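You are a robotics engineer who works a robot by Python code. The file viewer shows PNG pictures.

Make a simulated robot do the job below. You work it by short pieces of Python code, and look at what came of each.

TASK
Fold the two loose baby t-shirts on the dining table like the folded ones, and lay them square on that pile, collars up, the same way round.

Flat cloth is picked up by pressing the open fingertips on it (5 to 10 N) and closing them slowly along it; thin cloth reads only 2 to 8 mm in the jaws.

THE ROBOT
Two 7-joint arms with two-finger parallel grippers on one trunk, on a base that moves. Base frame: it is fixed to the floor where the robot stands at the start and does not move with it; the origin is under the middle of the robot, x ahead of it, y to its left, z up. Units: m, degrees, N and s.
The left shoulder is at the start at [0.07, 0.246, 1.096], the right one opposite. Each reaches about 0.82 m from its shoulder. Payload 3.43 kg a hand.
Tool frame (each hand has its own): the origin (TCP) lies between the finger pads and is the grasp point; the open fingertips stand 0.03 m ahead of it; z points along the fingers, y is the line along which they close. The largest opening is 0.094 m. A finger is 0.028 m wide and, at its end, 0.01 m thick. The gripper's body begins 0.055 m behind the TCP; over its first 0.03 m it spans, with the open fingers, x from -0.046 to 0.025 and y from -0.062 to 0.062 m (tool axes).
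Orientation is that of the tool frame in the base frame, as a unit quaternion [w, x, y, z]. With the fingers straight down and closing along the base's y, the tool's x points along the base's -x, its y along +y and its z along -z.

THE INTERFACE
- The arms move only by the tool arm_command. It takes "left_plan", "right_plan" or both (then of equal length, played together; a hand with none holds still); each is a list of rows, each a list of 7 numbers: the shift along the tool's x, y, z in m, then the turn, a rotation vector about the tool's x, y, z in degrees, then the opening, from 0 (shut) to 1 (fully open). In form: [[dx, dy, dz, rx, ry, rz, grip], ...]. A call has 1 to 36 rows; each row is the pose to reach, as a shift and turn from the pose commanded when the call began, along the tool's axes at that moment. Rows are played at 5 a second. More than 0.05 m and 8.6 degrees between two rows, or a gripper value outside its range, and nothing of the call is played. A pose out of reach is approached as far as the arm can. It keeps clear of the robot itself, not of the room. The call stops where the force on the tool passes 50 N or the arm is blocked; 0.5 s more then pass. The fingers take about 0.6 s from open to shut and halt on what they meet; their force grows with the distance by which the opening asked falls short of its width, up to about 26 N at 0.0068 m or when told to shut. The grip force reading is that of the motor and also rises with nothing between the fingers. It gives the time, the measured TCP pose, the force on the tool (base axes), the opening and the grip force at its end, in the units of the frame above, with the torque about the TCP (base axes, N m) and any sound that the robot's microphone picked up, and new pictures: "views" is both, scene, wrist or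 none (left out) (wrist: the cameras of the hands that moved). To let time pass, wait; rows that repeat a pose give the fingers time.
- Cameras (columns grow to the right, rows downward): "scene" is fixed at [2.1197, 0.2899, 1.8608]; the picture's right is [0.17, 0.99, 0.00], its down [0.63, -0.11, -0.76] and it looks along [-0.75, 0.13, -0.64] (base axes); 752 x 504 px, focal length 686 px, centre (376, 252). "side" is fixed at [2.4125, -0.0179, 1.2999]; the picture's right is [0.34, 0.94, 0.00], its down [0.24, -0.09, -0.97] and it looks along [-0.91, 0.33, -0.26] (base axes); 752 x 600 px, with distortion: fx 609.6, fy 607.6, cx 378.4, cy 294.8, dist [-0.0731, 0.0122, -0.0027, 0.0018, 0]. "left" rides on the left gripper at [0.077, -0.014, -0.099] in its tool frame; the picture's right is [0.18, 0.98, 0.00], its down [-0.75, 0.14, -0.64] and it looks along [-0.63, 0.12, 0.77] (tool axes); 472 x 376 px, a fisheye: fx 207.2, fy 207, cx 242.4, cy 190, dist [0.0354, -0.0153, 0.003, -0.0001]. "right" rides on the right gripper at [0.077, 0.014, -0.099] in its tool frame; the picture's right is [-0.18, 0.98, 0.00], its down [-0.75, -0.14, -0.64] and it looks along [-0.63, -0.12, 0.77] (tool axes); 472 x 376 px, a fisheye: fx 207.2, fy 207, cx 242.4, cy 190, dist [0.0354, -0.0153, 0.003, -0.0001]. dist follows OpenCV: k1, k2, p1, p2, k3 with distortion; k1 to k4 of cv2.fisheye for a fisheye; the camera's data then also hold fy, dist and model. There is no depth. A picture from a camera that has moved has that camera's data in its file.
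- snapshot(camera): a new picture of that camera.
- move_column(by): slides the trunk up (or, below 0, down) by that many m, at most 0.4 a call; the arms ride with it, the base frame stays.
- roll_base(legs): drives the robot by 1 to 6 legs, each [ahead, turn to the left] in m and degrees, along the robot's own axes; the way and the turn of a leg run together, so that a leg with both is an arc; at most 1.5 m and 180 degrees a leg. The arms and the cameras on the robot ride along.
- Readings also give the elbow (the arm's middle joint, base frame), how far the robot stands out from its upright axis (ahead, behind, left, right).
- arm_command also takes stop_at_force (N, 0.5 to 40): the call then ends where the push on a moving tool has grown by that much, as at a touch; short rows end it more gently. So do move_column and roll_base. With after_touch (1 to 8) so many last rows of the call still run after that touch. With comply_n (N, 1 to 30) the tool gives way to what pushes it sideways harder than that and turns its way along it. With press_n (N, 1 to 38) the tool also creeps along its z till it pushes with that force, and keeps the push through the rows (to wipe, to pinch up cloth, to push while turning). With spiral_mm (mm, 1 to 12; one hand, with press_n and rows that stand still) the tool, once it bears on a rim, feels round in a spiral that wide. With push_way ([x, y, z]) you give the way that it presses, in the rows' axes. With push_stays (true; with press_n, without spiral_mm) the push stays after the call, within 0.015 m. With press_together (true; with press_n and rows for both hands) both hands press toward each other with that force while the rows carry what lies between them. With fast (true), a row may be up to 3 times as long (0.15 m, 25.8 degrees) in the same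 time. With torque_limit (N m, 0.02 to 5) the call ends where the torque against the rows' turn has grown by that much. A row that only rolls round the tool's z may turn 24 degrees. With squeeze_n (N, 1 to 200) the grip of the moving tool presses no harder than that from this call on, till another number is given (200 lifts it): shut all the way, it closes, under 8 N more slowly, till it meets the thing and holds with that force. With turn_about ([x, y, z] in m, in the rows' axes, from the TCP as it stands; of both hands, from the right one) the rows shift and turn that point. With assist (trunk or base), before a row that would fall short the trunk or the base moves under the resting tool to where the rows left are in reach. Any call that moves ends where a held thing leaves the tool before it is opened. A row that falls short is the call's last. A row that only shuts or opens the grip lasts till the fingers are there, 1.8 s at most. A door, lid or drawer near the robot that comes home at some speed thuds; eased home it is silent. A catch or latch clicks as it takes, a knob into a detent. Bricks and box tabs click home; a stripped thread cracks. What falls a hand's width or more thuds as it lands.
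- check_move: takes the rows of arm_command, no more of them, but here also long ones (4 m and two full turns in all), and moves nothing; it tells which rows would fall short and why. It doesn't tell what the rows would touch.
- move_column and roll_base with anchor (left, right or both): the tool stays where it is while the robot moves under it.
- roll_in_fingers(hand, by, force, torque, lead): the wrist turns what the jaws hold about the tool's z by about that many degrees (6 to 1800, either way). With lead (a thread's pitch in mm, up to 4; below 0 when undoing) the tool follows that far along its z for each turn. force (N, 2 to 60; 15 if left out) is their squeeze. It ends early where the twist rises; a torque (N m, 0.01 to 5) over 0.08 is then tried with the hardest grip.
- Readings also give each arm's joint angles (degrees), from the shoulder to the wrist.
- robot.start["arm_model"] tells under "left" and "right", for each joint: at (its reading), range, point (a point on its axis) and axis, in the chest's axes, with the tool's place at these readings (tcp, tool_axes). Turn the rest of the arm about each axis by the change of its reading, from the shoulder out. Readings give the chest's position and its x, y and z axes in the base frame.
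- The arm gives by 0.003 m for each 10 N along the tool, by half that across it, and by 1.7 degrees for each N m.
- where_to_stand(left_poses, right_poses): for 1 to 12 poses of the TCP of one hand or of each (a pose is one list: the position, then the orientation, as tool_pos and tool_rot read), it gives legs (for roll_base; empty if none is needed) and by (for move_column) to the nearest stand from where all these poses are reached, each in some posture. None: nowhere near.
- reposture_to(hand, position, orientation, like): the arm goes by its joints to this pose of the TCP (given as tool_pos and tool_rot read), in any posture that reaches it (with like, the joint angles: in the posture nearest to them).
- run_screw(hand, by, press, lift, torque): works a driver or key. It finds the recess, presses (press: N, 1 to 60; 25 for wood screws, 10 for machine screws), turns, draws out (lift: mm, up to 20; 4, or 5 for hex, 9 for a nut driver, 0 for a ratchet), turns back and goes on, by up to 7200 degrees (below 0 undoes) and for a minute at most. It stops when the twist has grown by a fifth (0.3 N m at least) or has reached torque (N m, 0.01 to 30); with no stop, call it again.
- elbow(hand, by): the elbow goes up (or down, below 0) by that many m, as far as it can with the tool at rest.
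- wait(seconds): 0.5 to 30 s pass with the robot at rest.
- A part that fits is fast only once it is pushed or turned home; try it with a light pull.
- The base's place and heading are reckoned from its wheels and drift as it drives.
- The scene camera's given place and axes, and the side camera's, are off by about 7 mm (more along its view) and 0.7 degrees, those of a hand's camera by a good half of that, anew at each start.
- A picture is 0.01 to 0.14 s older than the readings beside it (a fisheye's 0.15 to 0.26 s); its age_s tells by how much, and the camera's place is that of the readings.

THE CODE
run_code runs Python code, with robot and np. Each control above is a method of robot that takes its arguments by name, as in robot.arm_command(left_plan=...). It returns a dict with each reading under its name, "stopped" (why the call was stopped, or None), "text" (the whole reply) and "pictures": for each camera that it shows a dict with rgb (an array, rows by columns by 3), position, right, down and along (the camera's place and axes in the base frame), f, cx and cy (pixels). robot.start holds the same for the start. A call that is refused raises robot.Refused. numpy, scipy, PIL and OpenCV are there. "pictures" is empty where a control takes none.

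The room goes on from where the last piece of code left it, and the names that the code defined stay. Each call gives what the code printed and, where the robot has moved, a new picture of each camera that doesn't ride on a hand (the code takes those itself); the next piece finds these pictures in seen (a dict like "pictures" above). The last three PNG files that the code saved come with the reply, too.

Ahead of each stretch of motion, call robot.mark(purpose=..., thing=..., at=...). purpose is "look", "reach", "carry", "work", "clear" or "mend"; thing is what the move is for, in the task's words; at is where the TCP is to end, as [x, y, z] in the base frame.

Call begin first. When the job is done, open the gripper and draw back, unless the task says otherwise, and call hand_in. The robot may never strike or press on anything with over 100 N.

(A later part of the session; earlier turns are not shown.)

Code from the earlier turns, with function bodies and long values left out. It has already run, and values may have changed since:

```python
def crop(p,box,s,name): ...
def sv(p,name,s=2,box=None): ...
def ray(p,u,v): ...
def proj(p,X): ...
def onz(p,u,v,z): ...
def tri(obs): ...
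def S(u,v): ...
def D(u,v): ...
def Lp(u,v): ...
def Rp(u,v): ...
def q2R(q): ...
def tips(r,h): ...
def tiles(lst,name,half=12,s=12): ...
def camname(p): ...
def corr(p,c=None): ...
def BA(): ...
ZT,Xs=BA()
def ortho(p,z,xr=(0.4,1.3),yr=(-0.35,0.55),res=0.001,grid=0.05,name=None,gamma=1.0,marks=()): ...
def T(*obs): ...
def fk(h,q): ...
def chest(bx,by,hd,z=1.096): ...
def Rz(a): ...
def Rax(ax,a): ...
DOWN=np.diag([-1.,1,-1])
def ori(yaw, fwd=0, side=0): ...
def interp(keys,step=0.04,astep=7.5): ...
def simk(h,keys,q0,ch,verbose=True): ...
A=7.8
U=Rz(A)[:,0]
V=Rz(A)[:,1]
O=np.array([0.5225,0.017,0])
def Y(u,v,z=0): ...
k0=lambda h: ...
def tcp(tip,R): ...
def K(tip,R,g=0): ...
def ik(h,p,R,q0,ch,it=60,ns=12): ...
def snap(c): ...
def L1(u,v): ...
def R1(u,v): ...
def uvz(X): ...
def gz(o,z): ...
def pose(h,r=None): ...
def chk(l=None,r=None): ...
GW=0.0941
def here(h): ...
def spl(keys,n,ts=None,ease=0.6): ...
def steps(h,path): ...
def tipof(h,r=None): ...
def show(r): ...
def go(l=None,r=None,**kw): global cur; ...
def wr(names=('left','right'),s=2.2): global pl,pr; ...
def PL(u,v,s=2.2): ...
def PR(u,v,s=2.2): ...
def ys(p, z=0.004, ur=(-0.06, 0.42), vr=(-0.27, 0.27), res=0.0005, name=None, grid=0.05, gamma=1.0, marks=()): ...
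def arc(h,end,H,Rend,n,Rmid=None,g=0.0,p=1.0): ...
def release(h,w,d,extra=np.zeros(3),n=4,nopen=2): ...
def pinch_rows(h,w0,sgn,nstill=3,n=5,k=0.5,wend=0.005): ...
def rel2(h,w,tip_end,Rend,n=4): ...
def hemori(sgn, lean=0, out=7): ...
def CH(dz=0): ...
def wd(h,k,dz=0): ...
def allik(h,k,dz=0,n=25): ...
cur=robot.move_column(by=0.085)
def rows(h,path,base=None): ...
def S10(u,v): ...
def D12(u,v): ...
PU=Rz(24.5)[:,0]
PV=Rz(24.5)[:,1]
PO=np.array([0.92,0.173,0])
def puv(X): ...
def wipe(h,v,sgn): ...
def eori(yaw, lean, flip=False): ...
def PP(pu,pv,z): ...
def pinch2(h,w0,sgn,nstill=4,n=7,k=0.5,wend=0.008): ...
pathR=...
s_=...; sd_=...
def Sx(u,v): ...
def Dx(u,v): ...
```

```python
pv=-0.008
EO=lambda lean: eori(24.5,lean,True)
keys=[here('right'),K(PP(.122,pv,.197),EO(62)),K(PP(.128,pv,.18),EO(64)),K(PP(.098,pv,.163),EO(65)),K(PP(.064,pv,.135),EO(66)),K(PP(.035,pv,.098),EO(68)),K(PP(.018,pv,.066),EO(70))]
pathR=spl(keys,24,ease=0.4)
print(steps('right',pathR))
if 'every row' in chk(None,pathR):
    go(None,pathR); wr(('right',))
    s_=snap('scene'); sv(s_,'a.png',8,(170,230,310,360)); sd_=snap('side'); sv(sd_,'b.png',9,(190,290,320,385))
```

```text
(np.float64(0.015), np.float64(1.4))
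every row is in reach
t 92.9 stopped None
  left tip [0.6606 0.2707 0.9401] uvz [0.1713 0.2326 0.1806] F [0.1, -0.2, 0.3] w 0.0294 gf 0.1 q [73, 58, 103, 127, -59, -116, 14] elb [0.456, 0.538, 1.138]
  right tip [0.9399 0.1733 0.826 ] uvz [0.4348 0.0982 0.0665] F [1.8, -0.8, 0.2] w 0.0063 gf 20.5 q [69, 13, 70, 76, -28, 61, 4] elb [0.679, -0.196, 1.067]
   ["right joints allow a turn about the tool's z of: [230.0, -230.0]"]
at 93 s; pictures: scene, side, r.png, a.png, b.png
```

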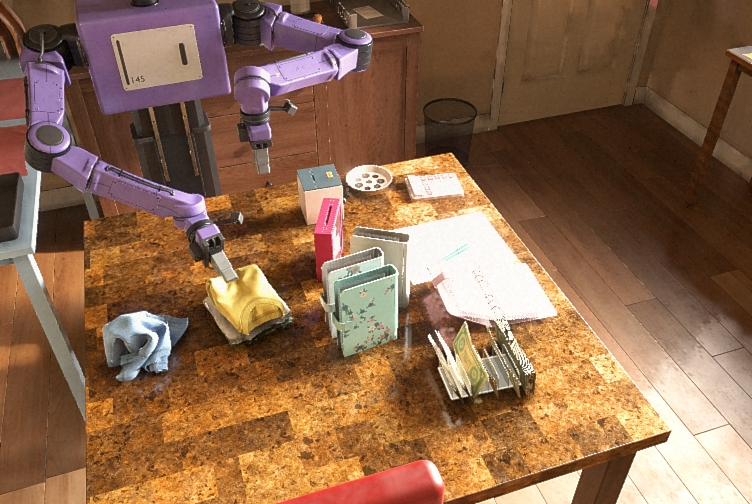

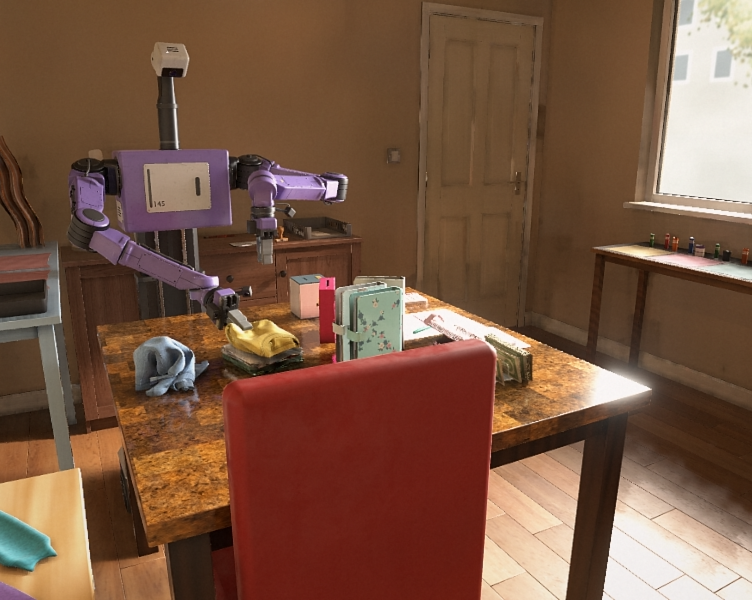

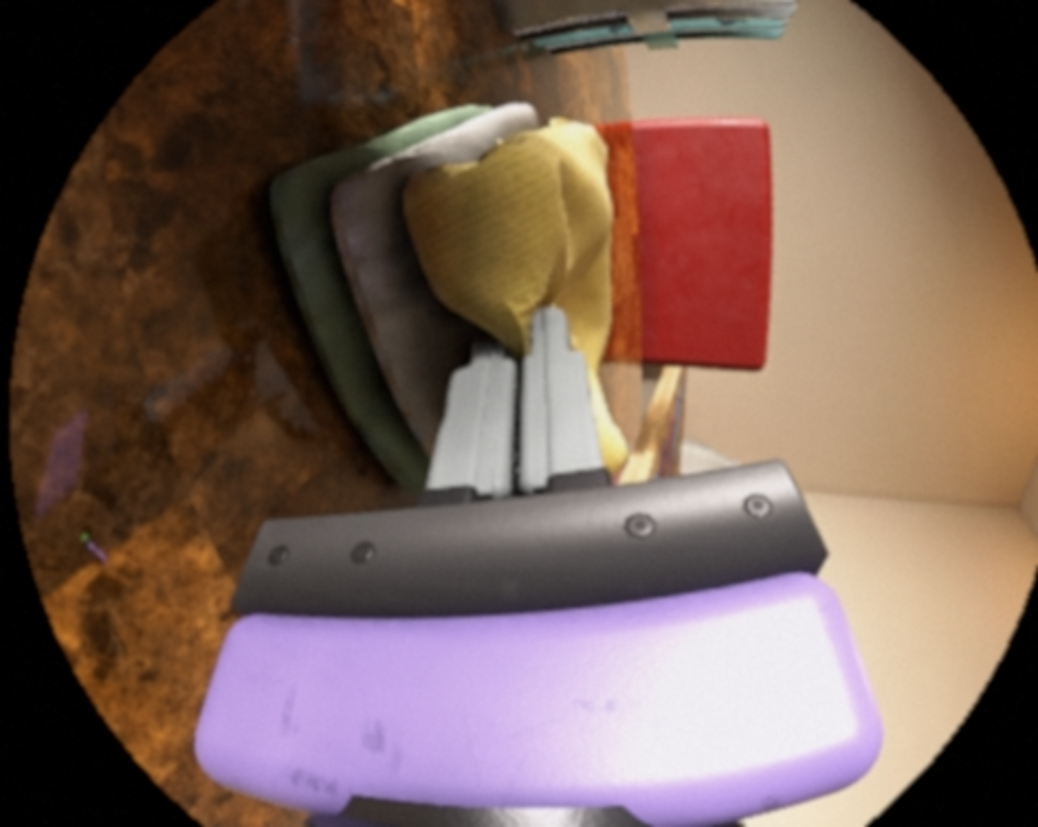

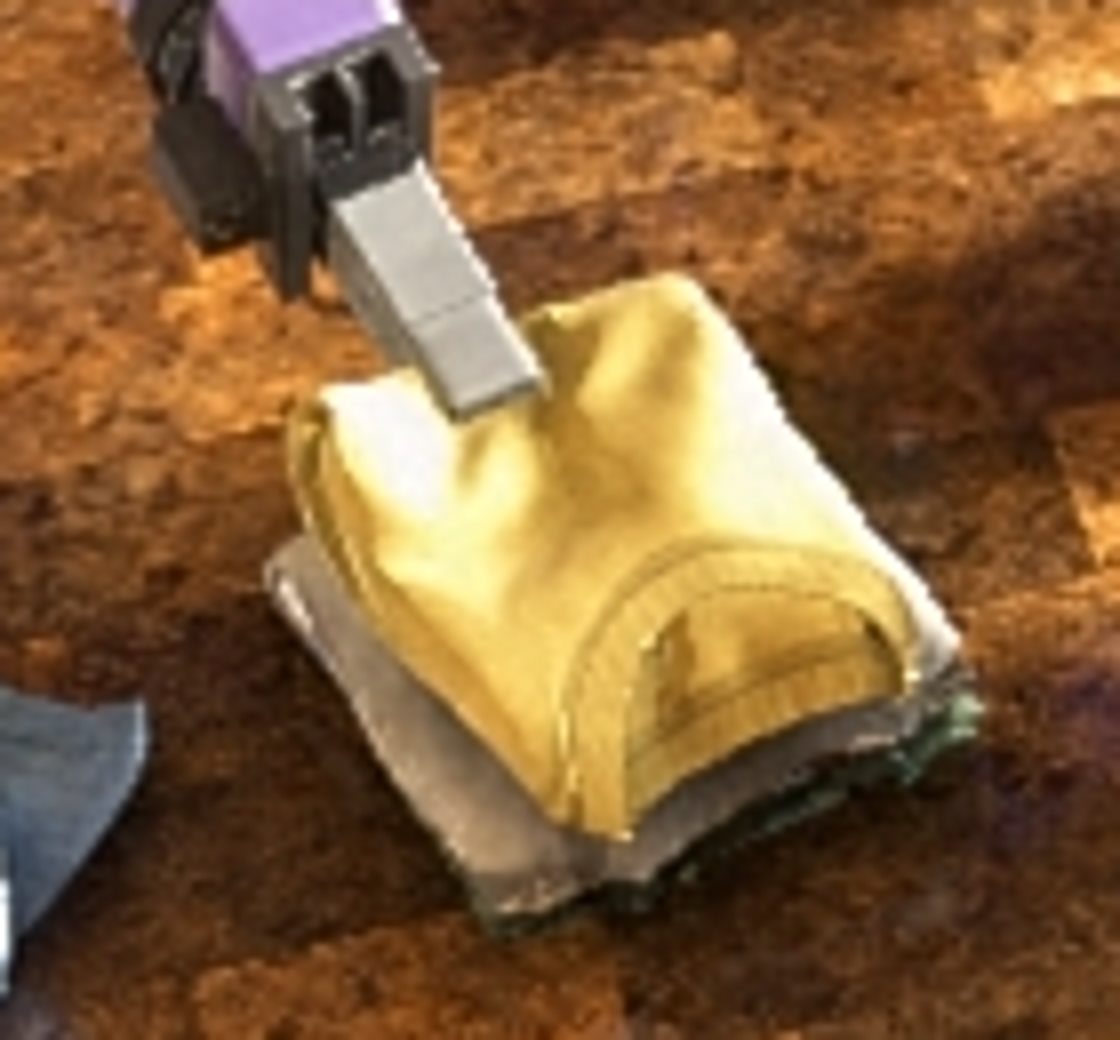

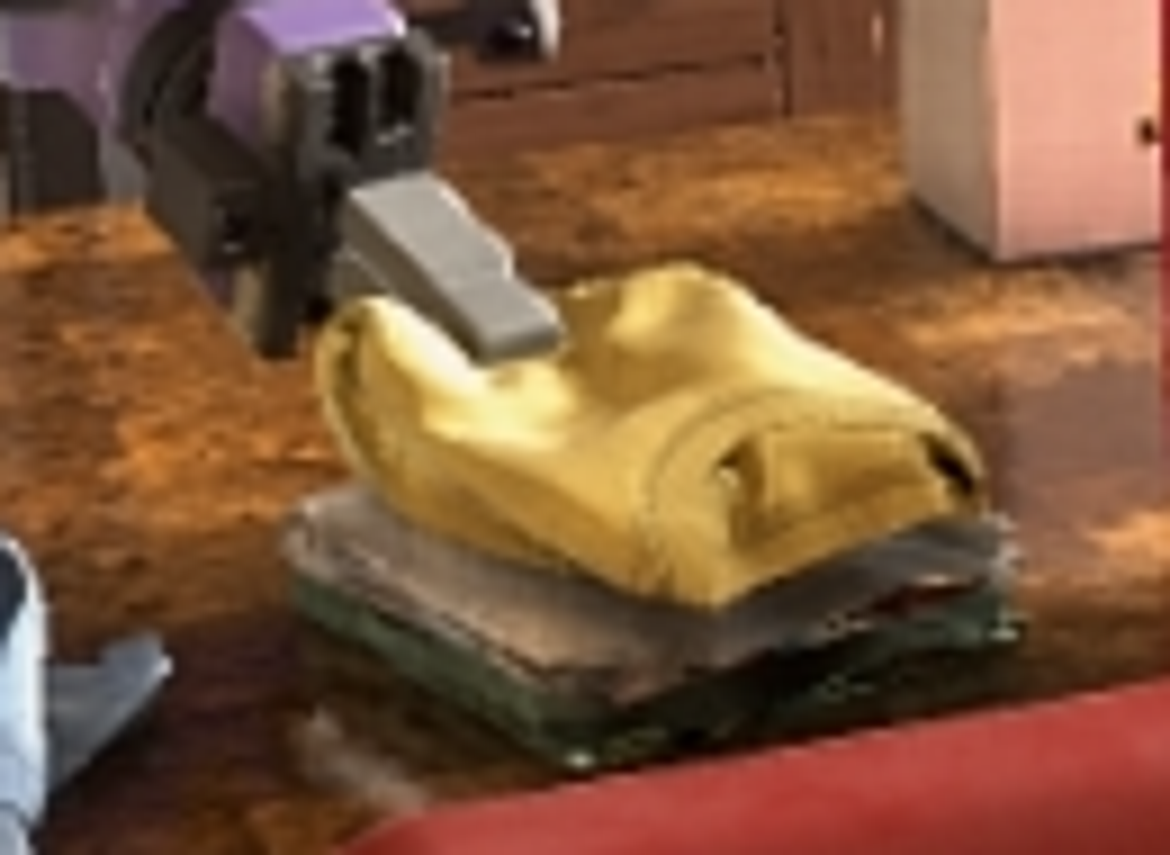

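```python
def Sx(u,v): return (s_,170+u/8,230+v/8)
def Dx(u,v): return (sd_,190+u/9,290+v/9)
print('tip',puv(tipof('right')))
for n,a,b in [('collarR',(627,840),(715,610)),('collarL',(905,690),(975,512)),('shR',(555,820),(635,590)),('neckfront',(770,587),(860,428)),('topL',(675,272),(690,262)),('topR',(325,390),(365,298)),('beige fr',(480,900),(545,675)),('beige nr',(265,575),(285,540))]:
    X,e=T(Sx(*a),Dx(*b)); print(n,puv(X),e)
def pileview(p,z,name=None,**kw):
    global O,U,V
    o=(O,U,V); O,U,V=PO,PU,PV
    try: return ys(p,z=z,ur=(-0.06,0.23),vr=(-0.14,0.14),res=0.0003,name=name,**kw)
    finally: O,U,V=o
pileview(s_,0.062,'o.png',gamma=1.4);
```

```text
tip [ 0.0183 -0.008   0.0665]
collarR [ 0.162  -0.0426  0.0446] [0.0001, 0.0001]
collarL [0.1606 0.0425 0.0501] [0.0004, 0.0004]
shR [ 0.1486 -0.057   0.05  ] [0.0008, 0.0008]
neckfront [0.1277 0.0254 0.071 ] [0.0033, 0.0033]
topL [0.0052 0.0587 0.0826] [0.0006, 0.0006]
topR [ 0.0077 -0.049   0.0954] [0.0006, 0.0006]
beige fr [ 0.1449 -0.0814  0.0316] [0.0022, 0.0022]
beige nr [-0.0043 -0.0728  0.0281] [0.0015, 0.0015]
at 93 s; pictures: o.png
```

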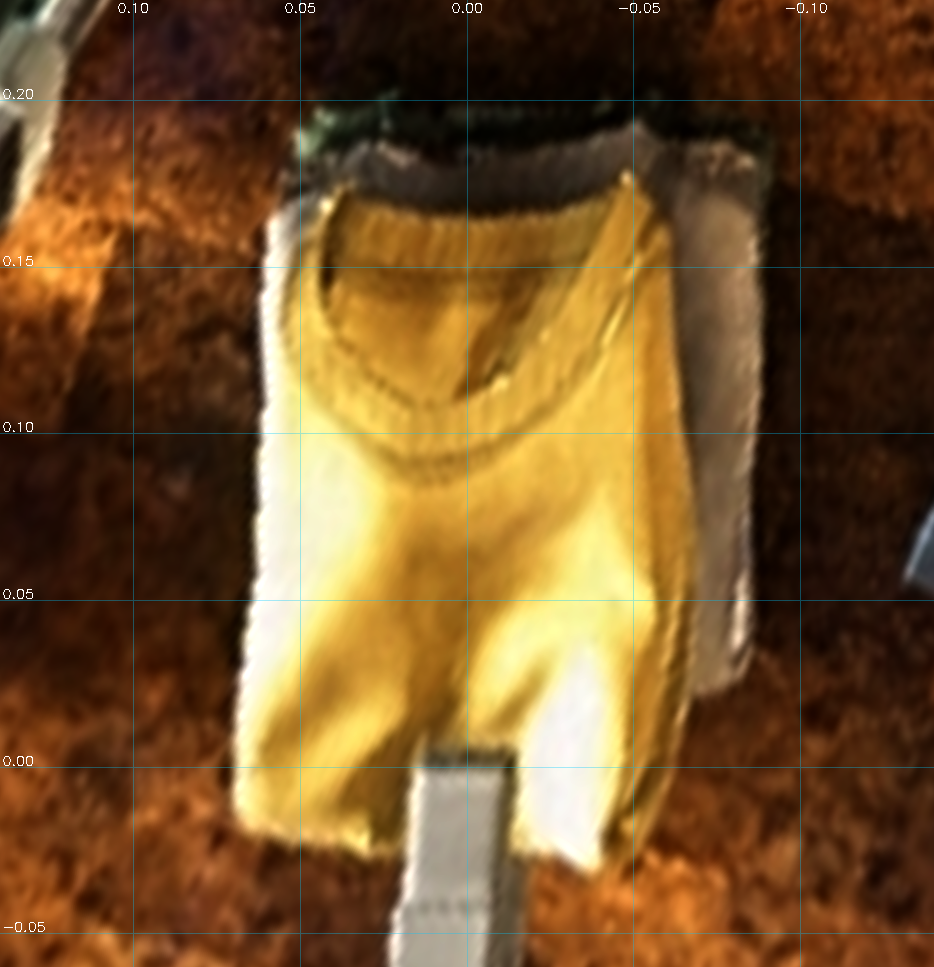

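```python
g=0.022/GW
k1=K(PP(.011,pv,.058),EO(70)); k2=K(PP(.011,pv,.059),EO(70),g)
pathR=spl([here('right'),k1],3)+[(k2[0],k2[1],g*0.6),k2,k2]+spl([k2,K(PP(-.022,pv,.058),EO(70),g),K(PP(-.04,pv,.085),EO(62),g)],8,ease=0.4)
print(steps('right',pathR))
if 'every row' in chk(None,pathR):
    robot.mark(purpose='clear',thing='yellow t-shirt on the pile',at=list(pathR[-1][0]))
    go(None,pathR); wr(('right',))
    s_=snap('scene'); sv(s_,'a.png',8,(170,230,310,360)); sd_=snap('side'); sv(sd_,'b.png',9,(190,290,320,385))
```

```text
(np.float64(0.011), np.float64(2.4))
every row is in reach
t 101.2 stopped None
  left tip [0.6606 0.2706 0.9402] uvz [0.1712 0.2325 0.1807] F [0.0, -0.2, 0.2] w 0.0294 gf 0.0 q [73, 58, 103, 127, -59, -116, 14] elb [0.456, 0.538, 1.138]
  right tip [0.8862 0.1492 0.8437] uvz [0.3783 0.0816 0.0842] F [1.4, -1.0, -0.1] w 0.0224 gf 0.0 q [74, 21, 69, 95, -19, 70, -7] elb [0.688, -0.232, 1.094]
   ["right joints allow a turn about the tool's z of: [250.0, -170.0]"]
at 102 s; pictures: scene, side, r.png, a.png, b.png
```

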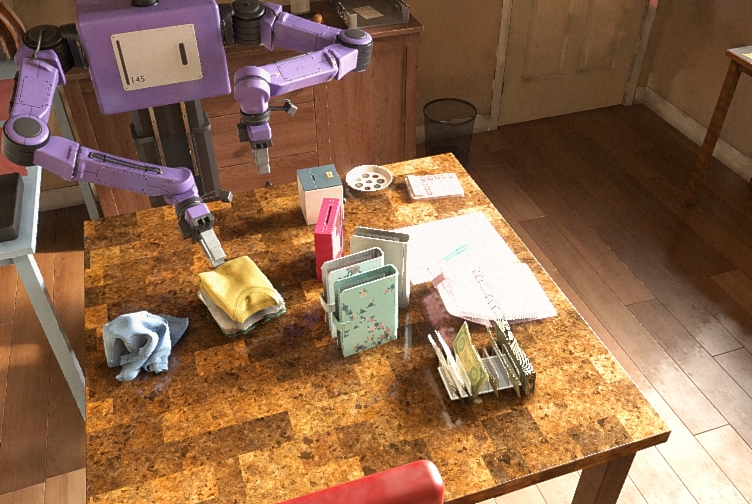

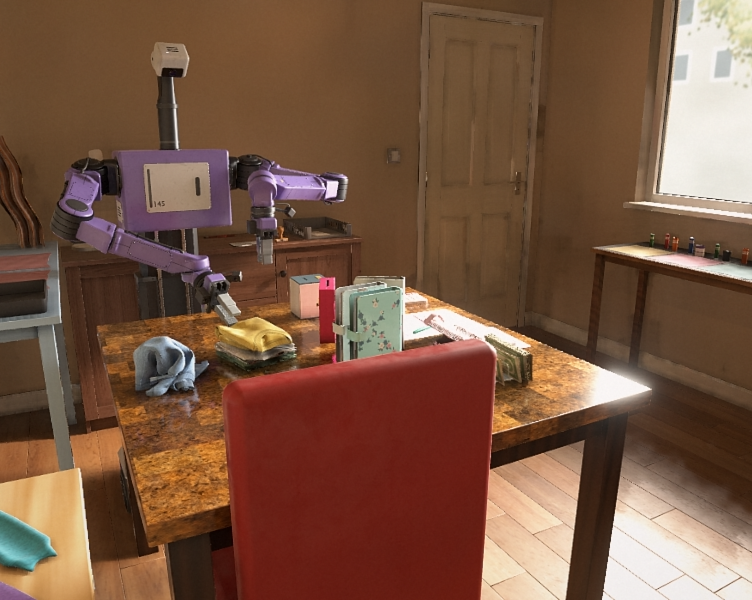

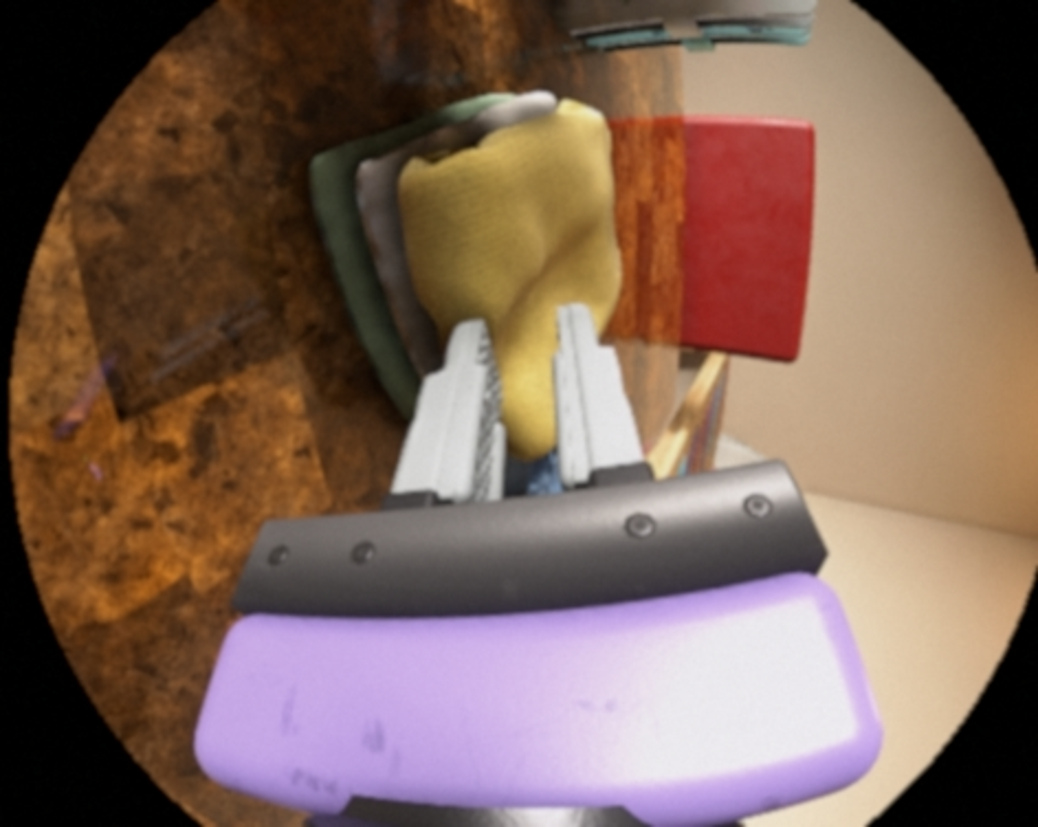

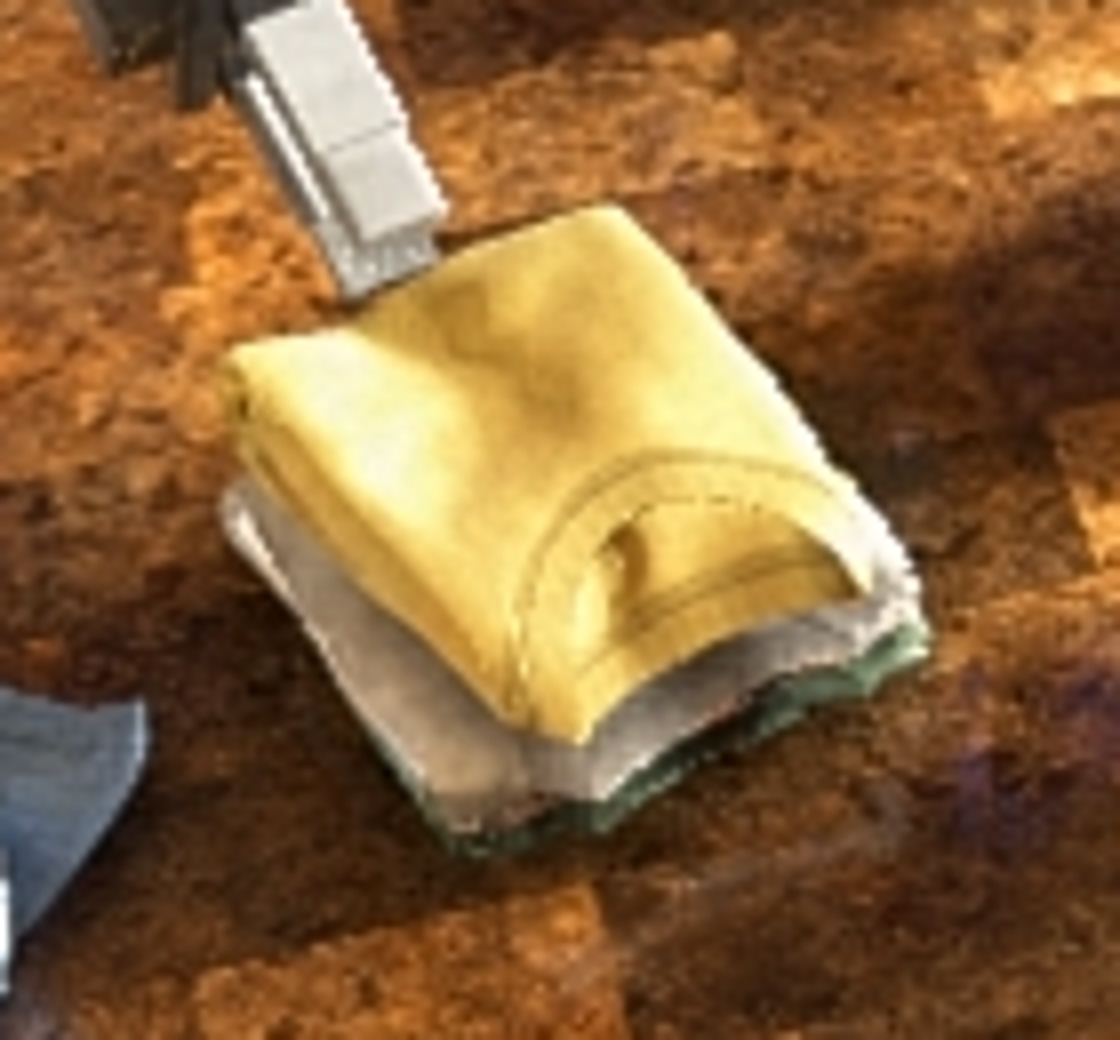

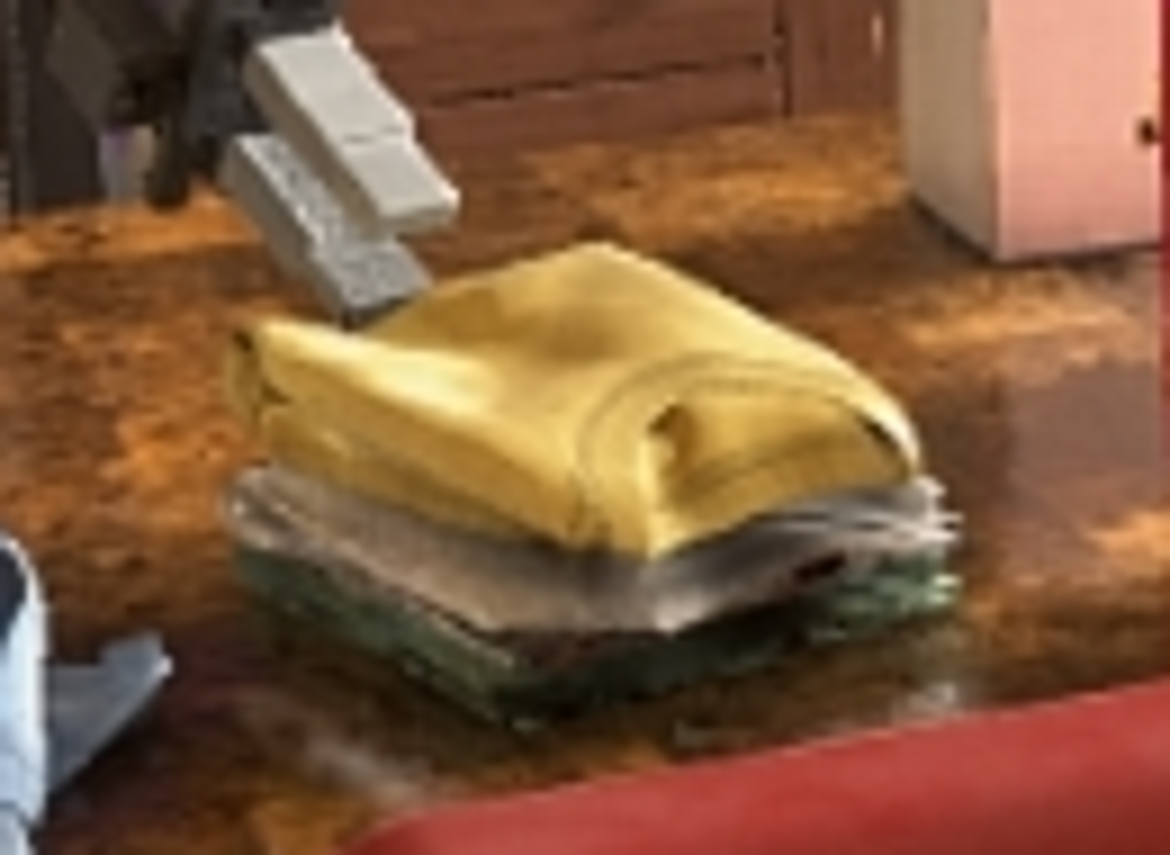

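```python
for n,a,b in [('collarR',(583,742),(652,560)),('collarL',(868,595),(915,478)),('shR',(505,722),(560,545)),('neckfront',(720,497),(770,392)),('topL',(610,205),(595,243)),('topR',(232,350),(255,322)),('beige collarR',(603,800),(668,633)),('beige shR',(437,820),(480,628)),('beige nr',(220,515),(225,510)),('green fr',(465,855),(520,722)),('green fl',(928,650),(955,600))]:
    X,e=T(Sx(*a),Dx(*b)); print(n,puv(X),e)
for n,o,z in [('green nl',PR(310,162),0.008),('green n',PR(380,380),0.008),('beige nl',PR(357,170),0.027),('yellow nl',PR(399,175),0.055)]: print(n,puv(gz(o,ZT+z)))
pileview(s_,0.062,'o.png',gamma=1.4); pl=snap('left'); sv(pl,'l.png',7,(290,120,440,250))
```

```text
collarR [ 0.1246 -0.0365  0.0468] [0.0001, 0.0001]
collarL [0.1185 0.0539 0.0464] [0.0004, 0.0004]
shR [ 0.1073 -0.052   0.0499] [0.0013, 0.0013]
neckfront [0.0825 0.0309 0.0682] [0.0008, 0.0008]
topL [-0.04    0.0582  0.078 ] [0.0012, 0.0012]
topR [-0.0401 -0.0574  0.0796] [0.0015, 0.0015]
beige collarR [ 0.1287 -0.0354  0.0273] [0.0001, 0.0001]
beige shR [ 0.1139 -0.0796  0.0351] [0.0032, 0.0032]
beige nr [-0.0342 -0.0736  0.0292] [0.001, 0.001]
green fr [ 0.1044 -0.0676  0.0042] [0.0006, 0.0006]
green fl [0.105  0.0759 0.0015] [0.0004, 0.0004]
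green nl [-0.0441  0.071   0.008 ]
green n [-0.0508 -0.0252  0.008 ]
beige nl [-0.0395  0.0625  0.027 ]
yellow nl [-0.0479  0.0586  0.055 ]
at 102 s; pictures: o.png, l.png
```

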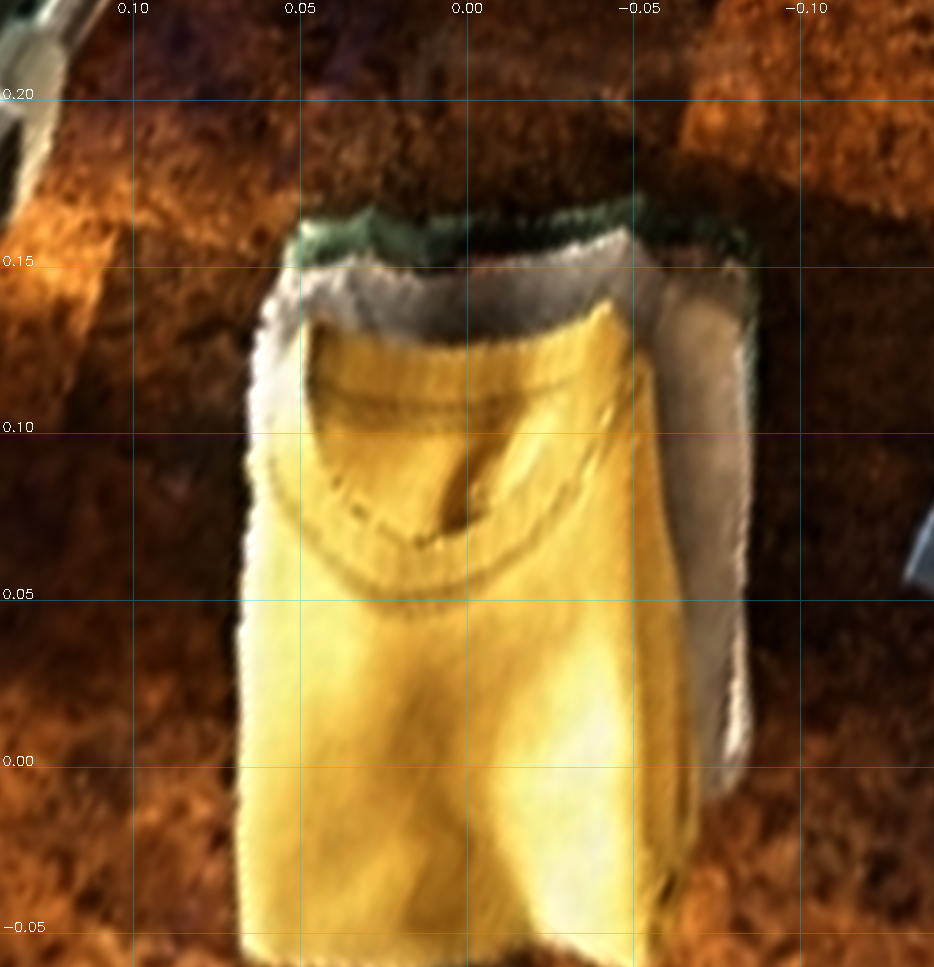

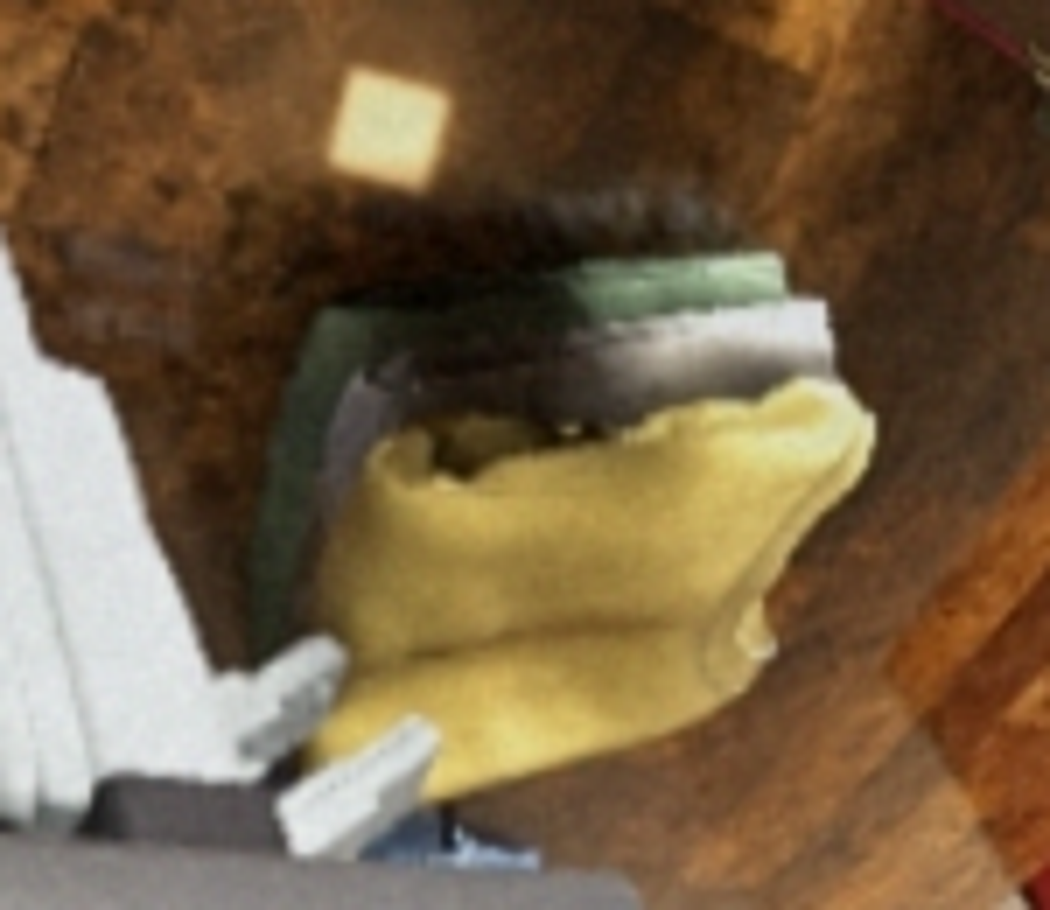

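```python
def flat(lean,yaw=24.5,roll=180): return Rz(yaw)@Rax([0,1,0],-lean)@Rz(-roll)@DOWN
gp=0.084/GW
keys=[here('right'),K(PP(-.052,-.006,.112),flat(64,roll=105),0.35),K(PP(-.03,0,.125),flat(72,roll=160),0.8),K(PP(-.003,.001,.10),flat(78),gp)]
pathR=spl(keys,16,ease=0.3); print(steps('right',pathR))
dn=spl([pathR[-1],K(PP(-.003,.001,.048),flat(78),gp)],8,ease=0)
nxt=[K(PP(0,0,.11),flat(74),gp),K(PP(.075,.003,.10),flat(66),gp),K(PP(.075,.003,.05),flat(66),gp),K(PP(.11,0,.05),flat(66),gp)]
if 'every row' in chk(None,pathR+dn+nxt):
    robot.mark(purpose='work',thing='pat the yellow t-shirt flat on the pile',at=list(dn[-1][0]))
    go(None,pathR); wr(('right',))
    q,e,pts=ik('right',dn[-1][0],dn[-1][1],cur['right_joint angles'],CH(),ns=0); print(pts.round(3))
```

```text
(np.float64(0.01), np.float64(7.4))
every row is in reach
t 105.5 stopped None
  left tip [0.6607 0.2708 0.9401] uvz [0.1714 0.2327 0.1806] F [0.2, -0.2, 0.1] w 0.0294 gf 0.1 q [74, 58, 103, 127, -59, -116, 14] elb [0.456, 0.538, 1.137]
  right tip [0.9174 0.1728 0.8599] uvz [0.4124 0.1008 0.1004] F [2.1, -1.0, 0.0] w 0.0843 gf 0.2 q [47, 18, 96, 84, -50, 61, 80] elb [0.63, -0.229, 0.99]
   ["right joints allow a turn about the tool's z of: [130.0, -300.0]"]
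[[ 0.4   -0.136  1.181]
 [ 0.412 -0.204  1.181]
 [ 0.473 -0.215  1.121]
 [ 0.618 -0.212  0.976]
 [ 0.664 -0.125  0.924]
 [ 0.721  0.083  0.853]
 [ 0.77   0.106  0.842]]
at 106 s; pictures: scene, side, r.png
```

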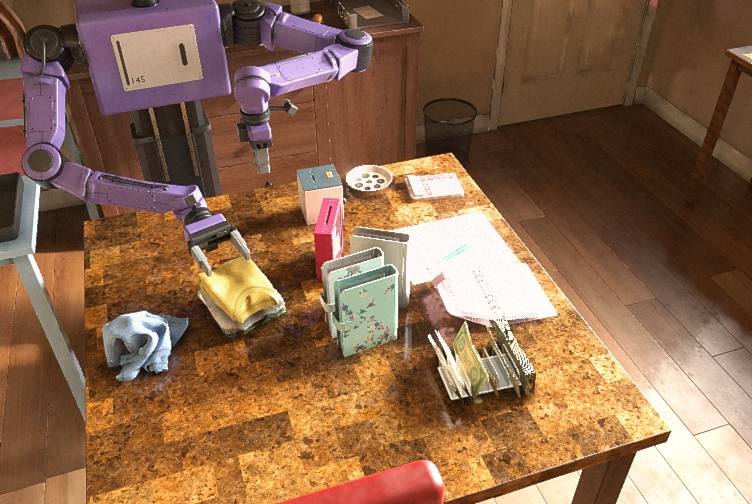

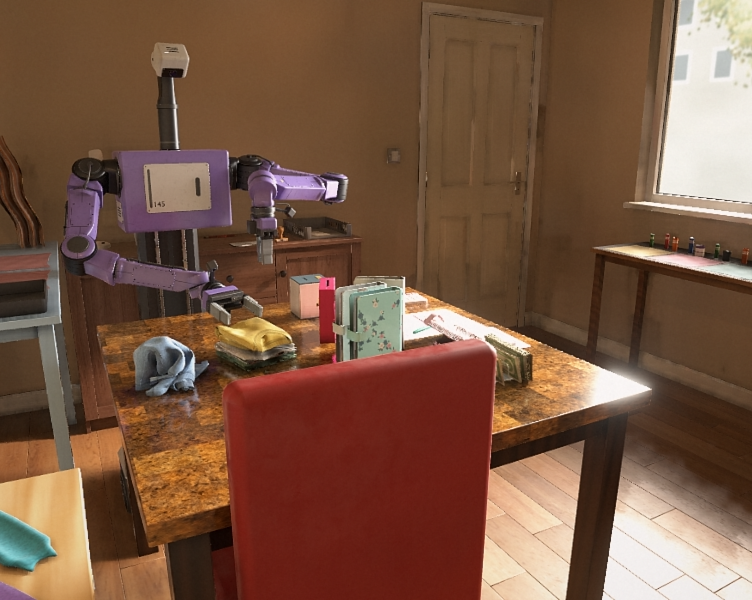

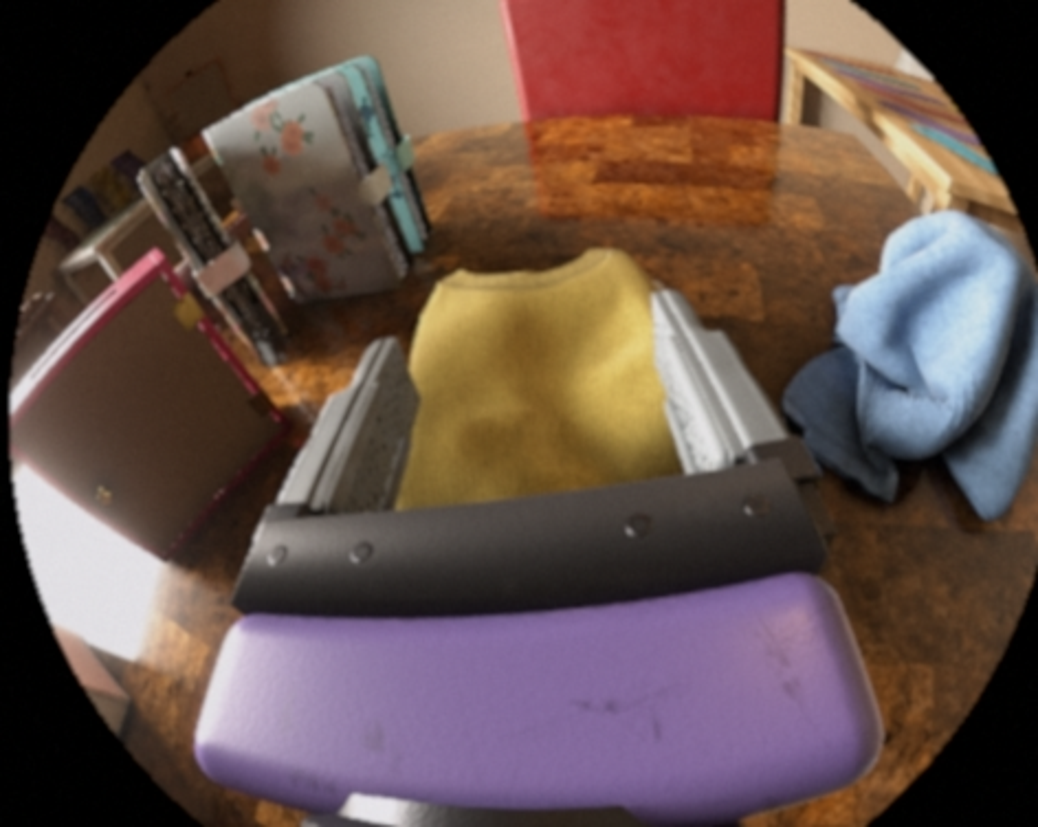

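```python
go(None,spl([here('right'),K(PP(-.003,.001,.046),flat(78),gp)],8,ease=0),stop_at_force=4)
sd_=snap('side'); sv(sd_,'c.png',9,(190,290,320,385))
go(None,spl([here('right'),K(PP(-.003,.001,.085),flat(77),gp),K(PP(.015,.002,.105),flat(74),gp)],6,ease=0.3))
s_=snap('scene'); sv(s_,'a.png',8,(170,230,310,360)); sd_=snap('side'); sv(sd_,'b.png',9,(190,290,320,385))
```

```text
t 107.9 stopped stopped in row 7 (right hand): the force on the tool changed by as much as was asked; the commanded pose now lies on the row's line, as far along as the tool got
  left tip [0.6604 0.2705 0.9401] uvz [0.171  0.2325 0.1806] F [-0.1, -0.3, -0.1] w 0.0294 gf 0.1 q [74, 58, 103, 127, -59, -116, 14] elb [0.456, 0.538, 1.137]
  right tip [0.917  0.1727 0.8258] uvz [0.4119 0.1007 0.0663] F [1.8, -1.6, 2.8] w 0.0843 gf 0.1 q [46, 16, 94, 78, -54, 59, 86] elb [0.624, -0.217, 0.982]
   ["right joints allow a turn about the tool's z of: [120.0, -310.0]", "stopped in row 7 (right hand): the force on the tool changed by as much as was asked; the commanded pose now lies on the row's line, as far along as the tool got"]
t 109.6 stopped None
  left tip [0.6606 0.2707 0.9401] uvz [0.1713 0.2326 0.1806] F [-0.1, 0.0, -0.2] w 0.0294 gf 0.0 q [74, 58, 103, 127, -59, -116, 14] elb [0.456, 0.538, 1.137]
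  right tip [0.9331 0.1806 0.8641] uvz [0.429  0.1064 0.1046] F [1.8, -1.1, -0.3] w 0.0833 gf 0.1 q [51, 17, 96, 82, -40, 60, 75] elb [0.643, -0.219, 1.005]
   ["right joints allow a turn about the tool's z of: [140.0, -260.0]"]
at 110 s; pictures: scene, side, c.png, a.png, b.png
```

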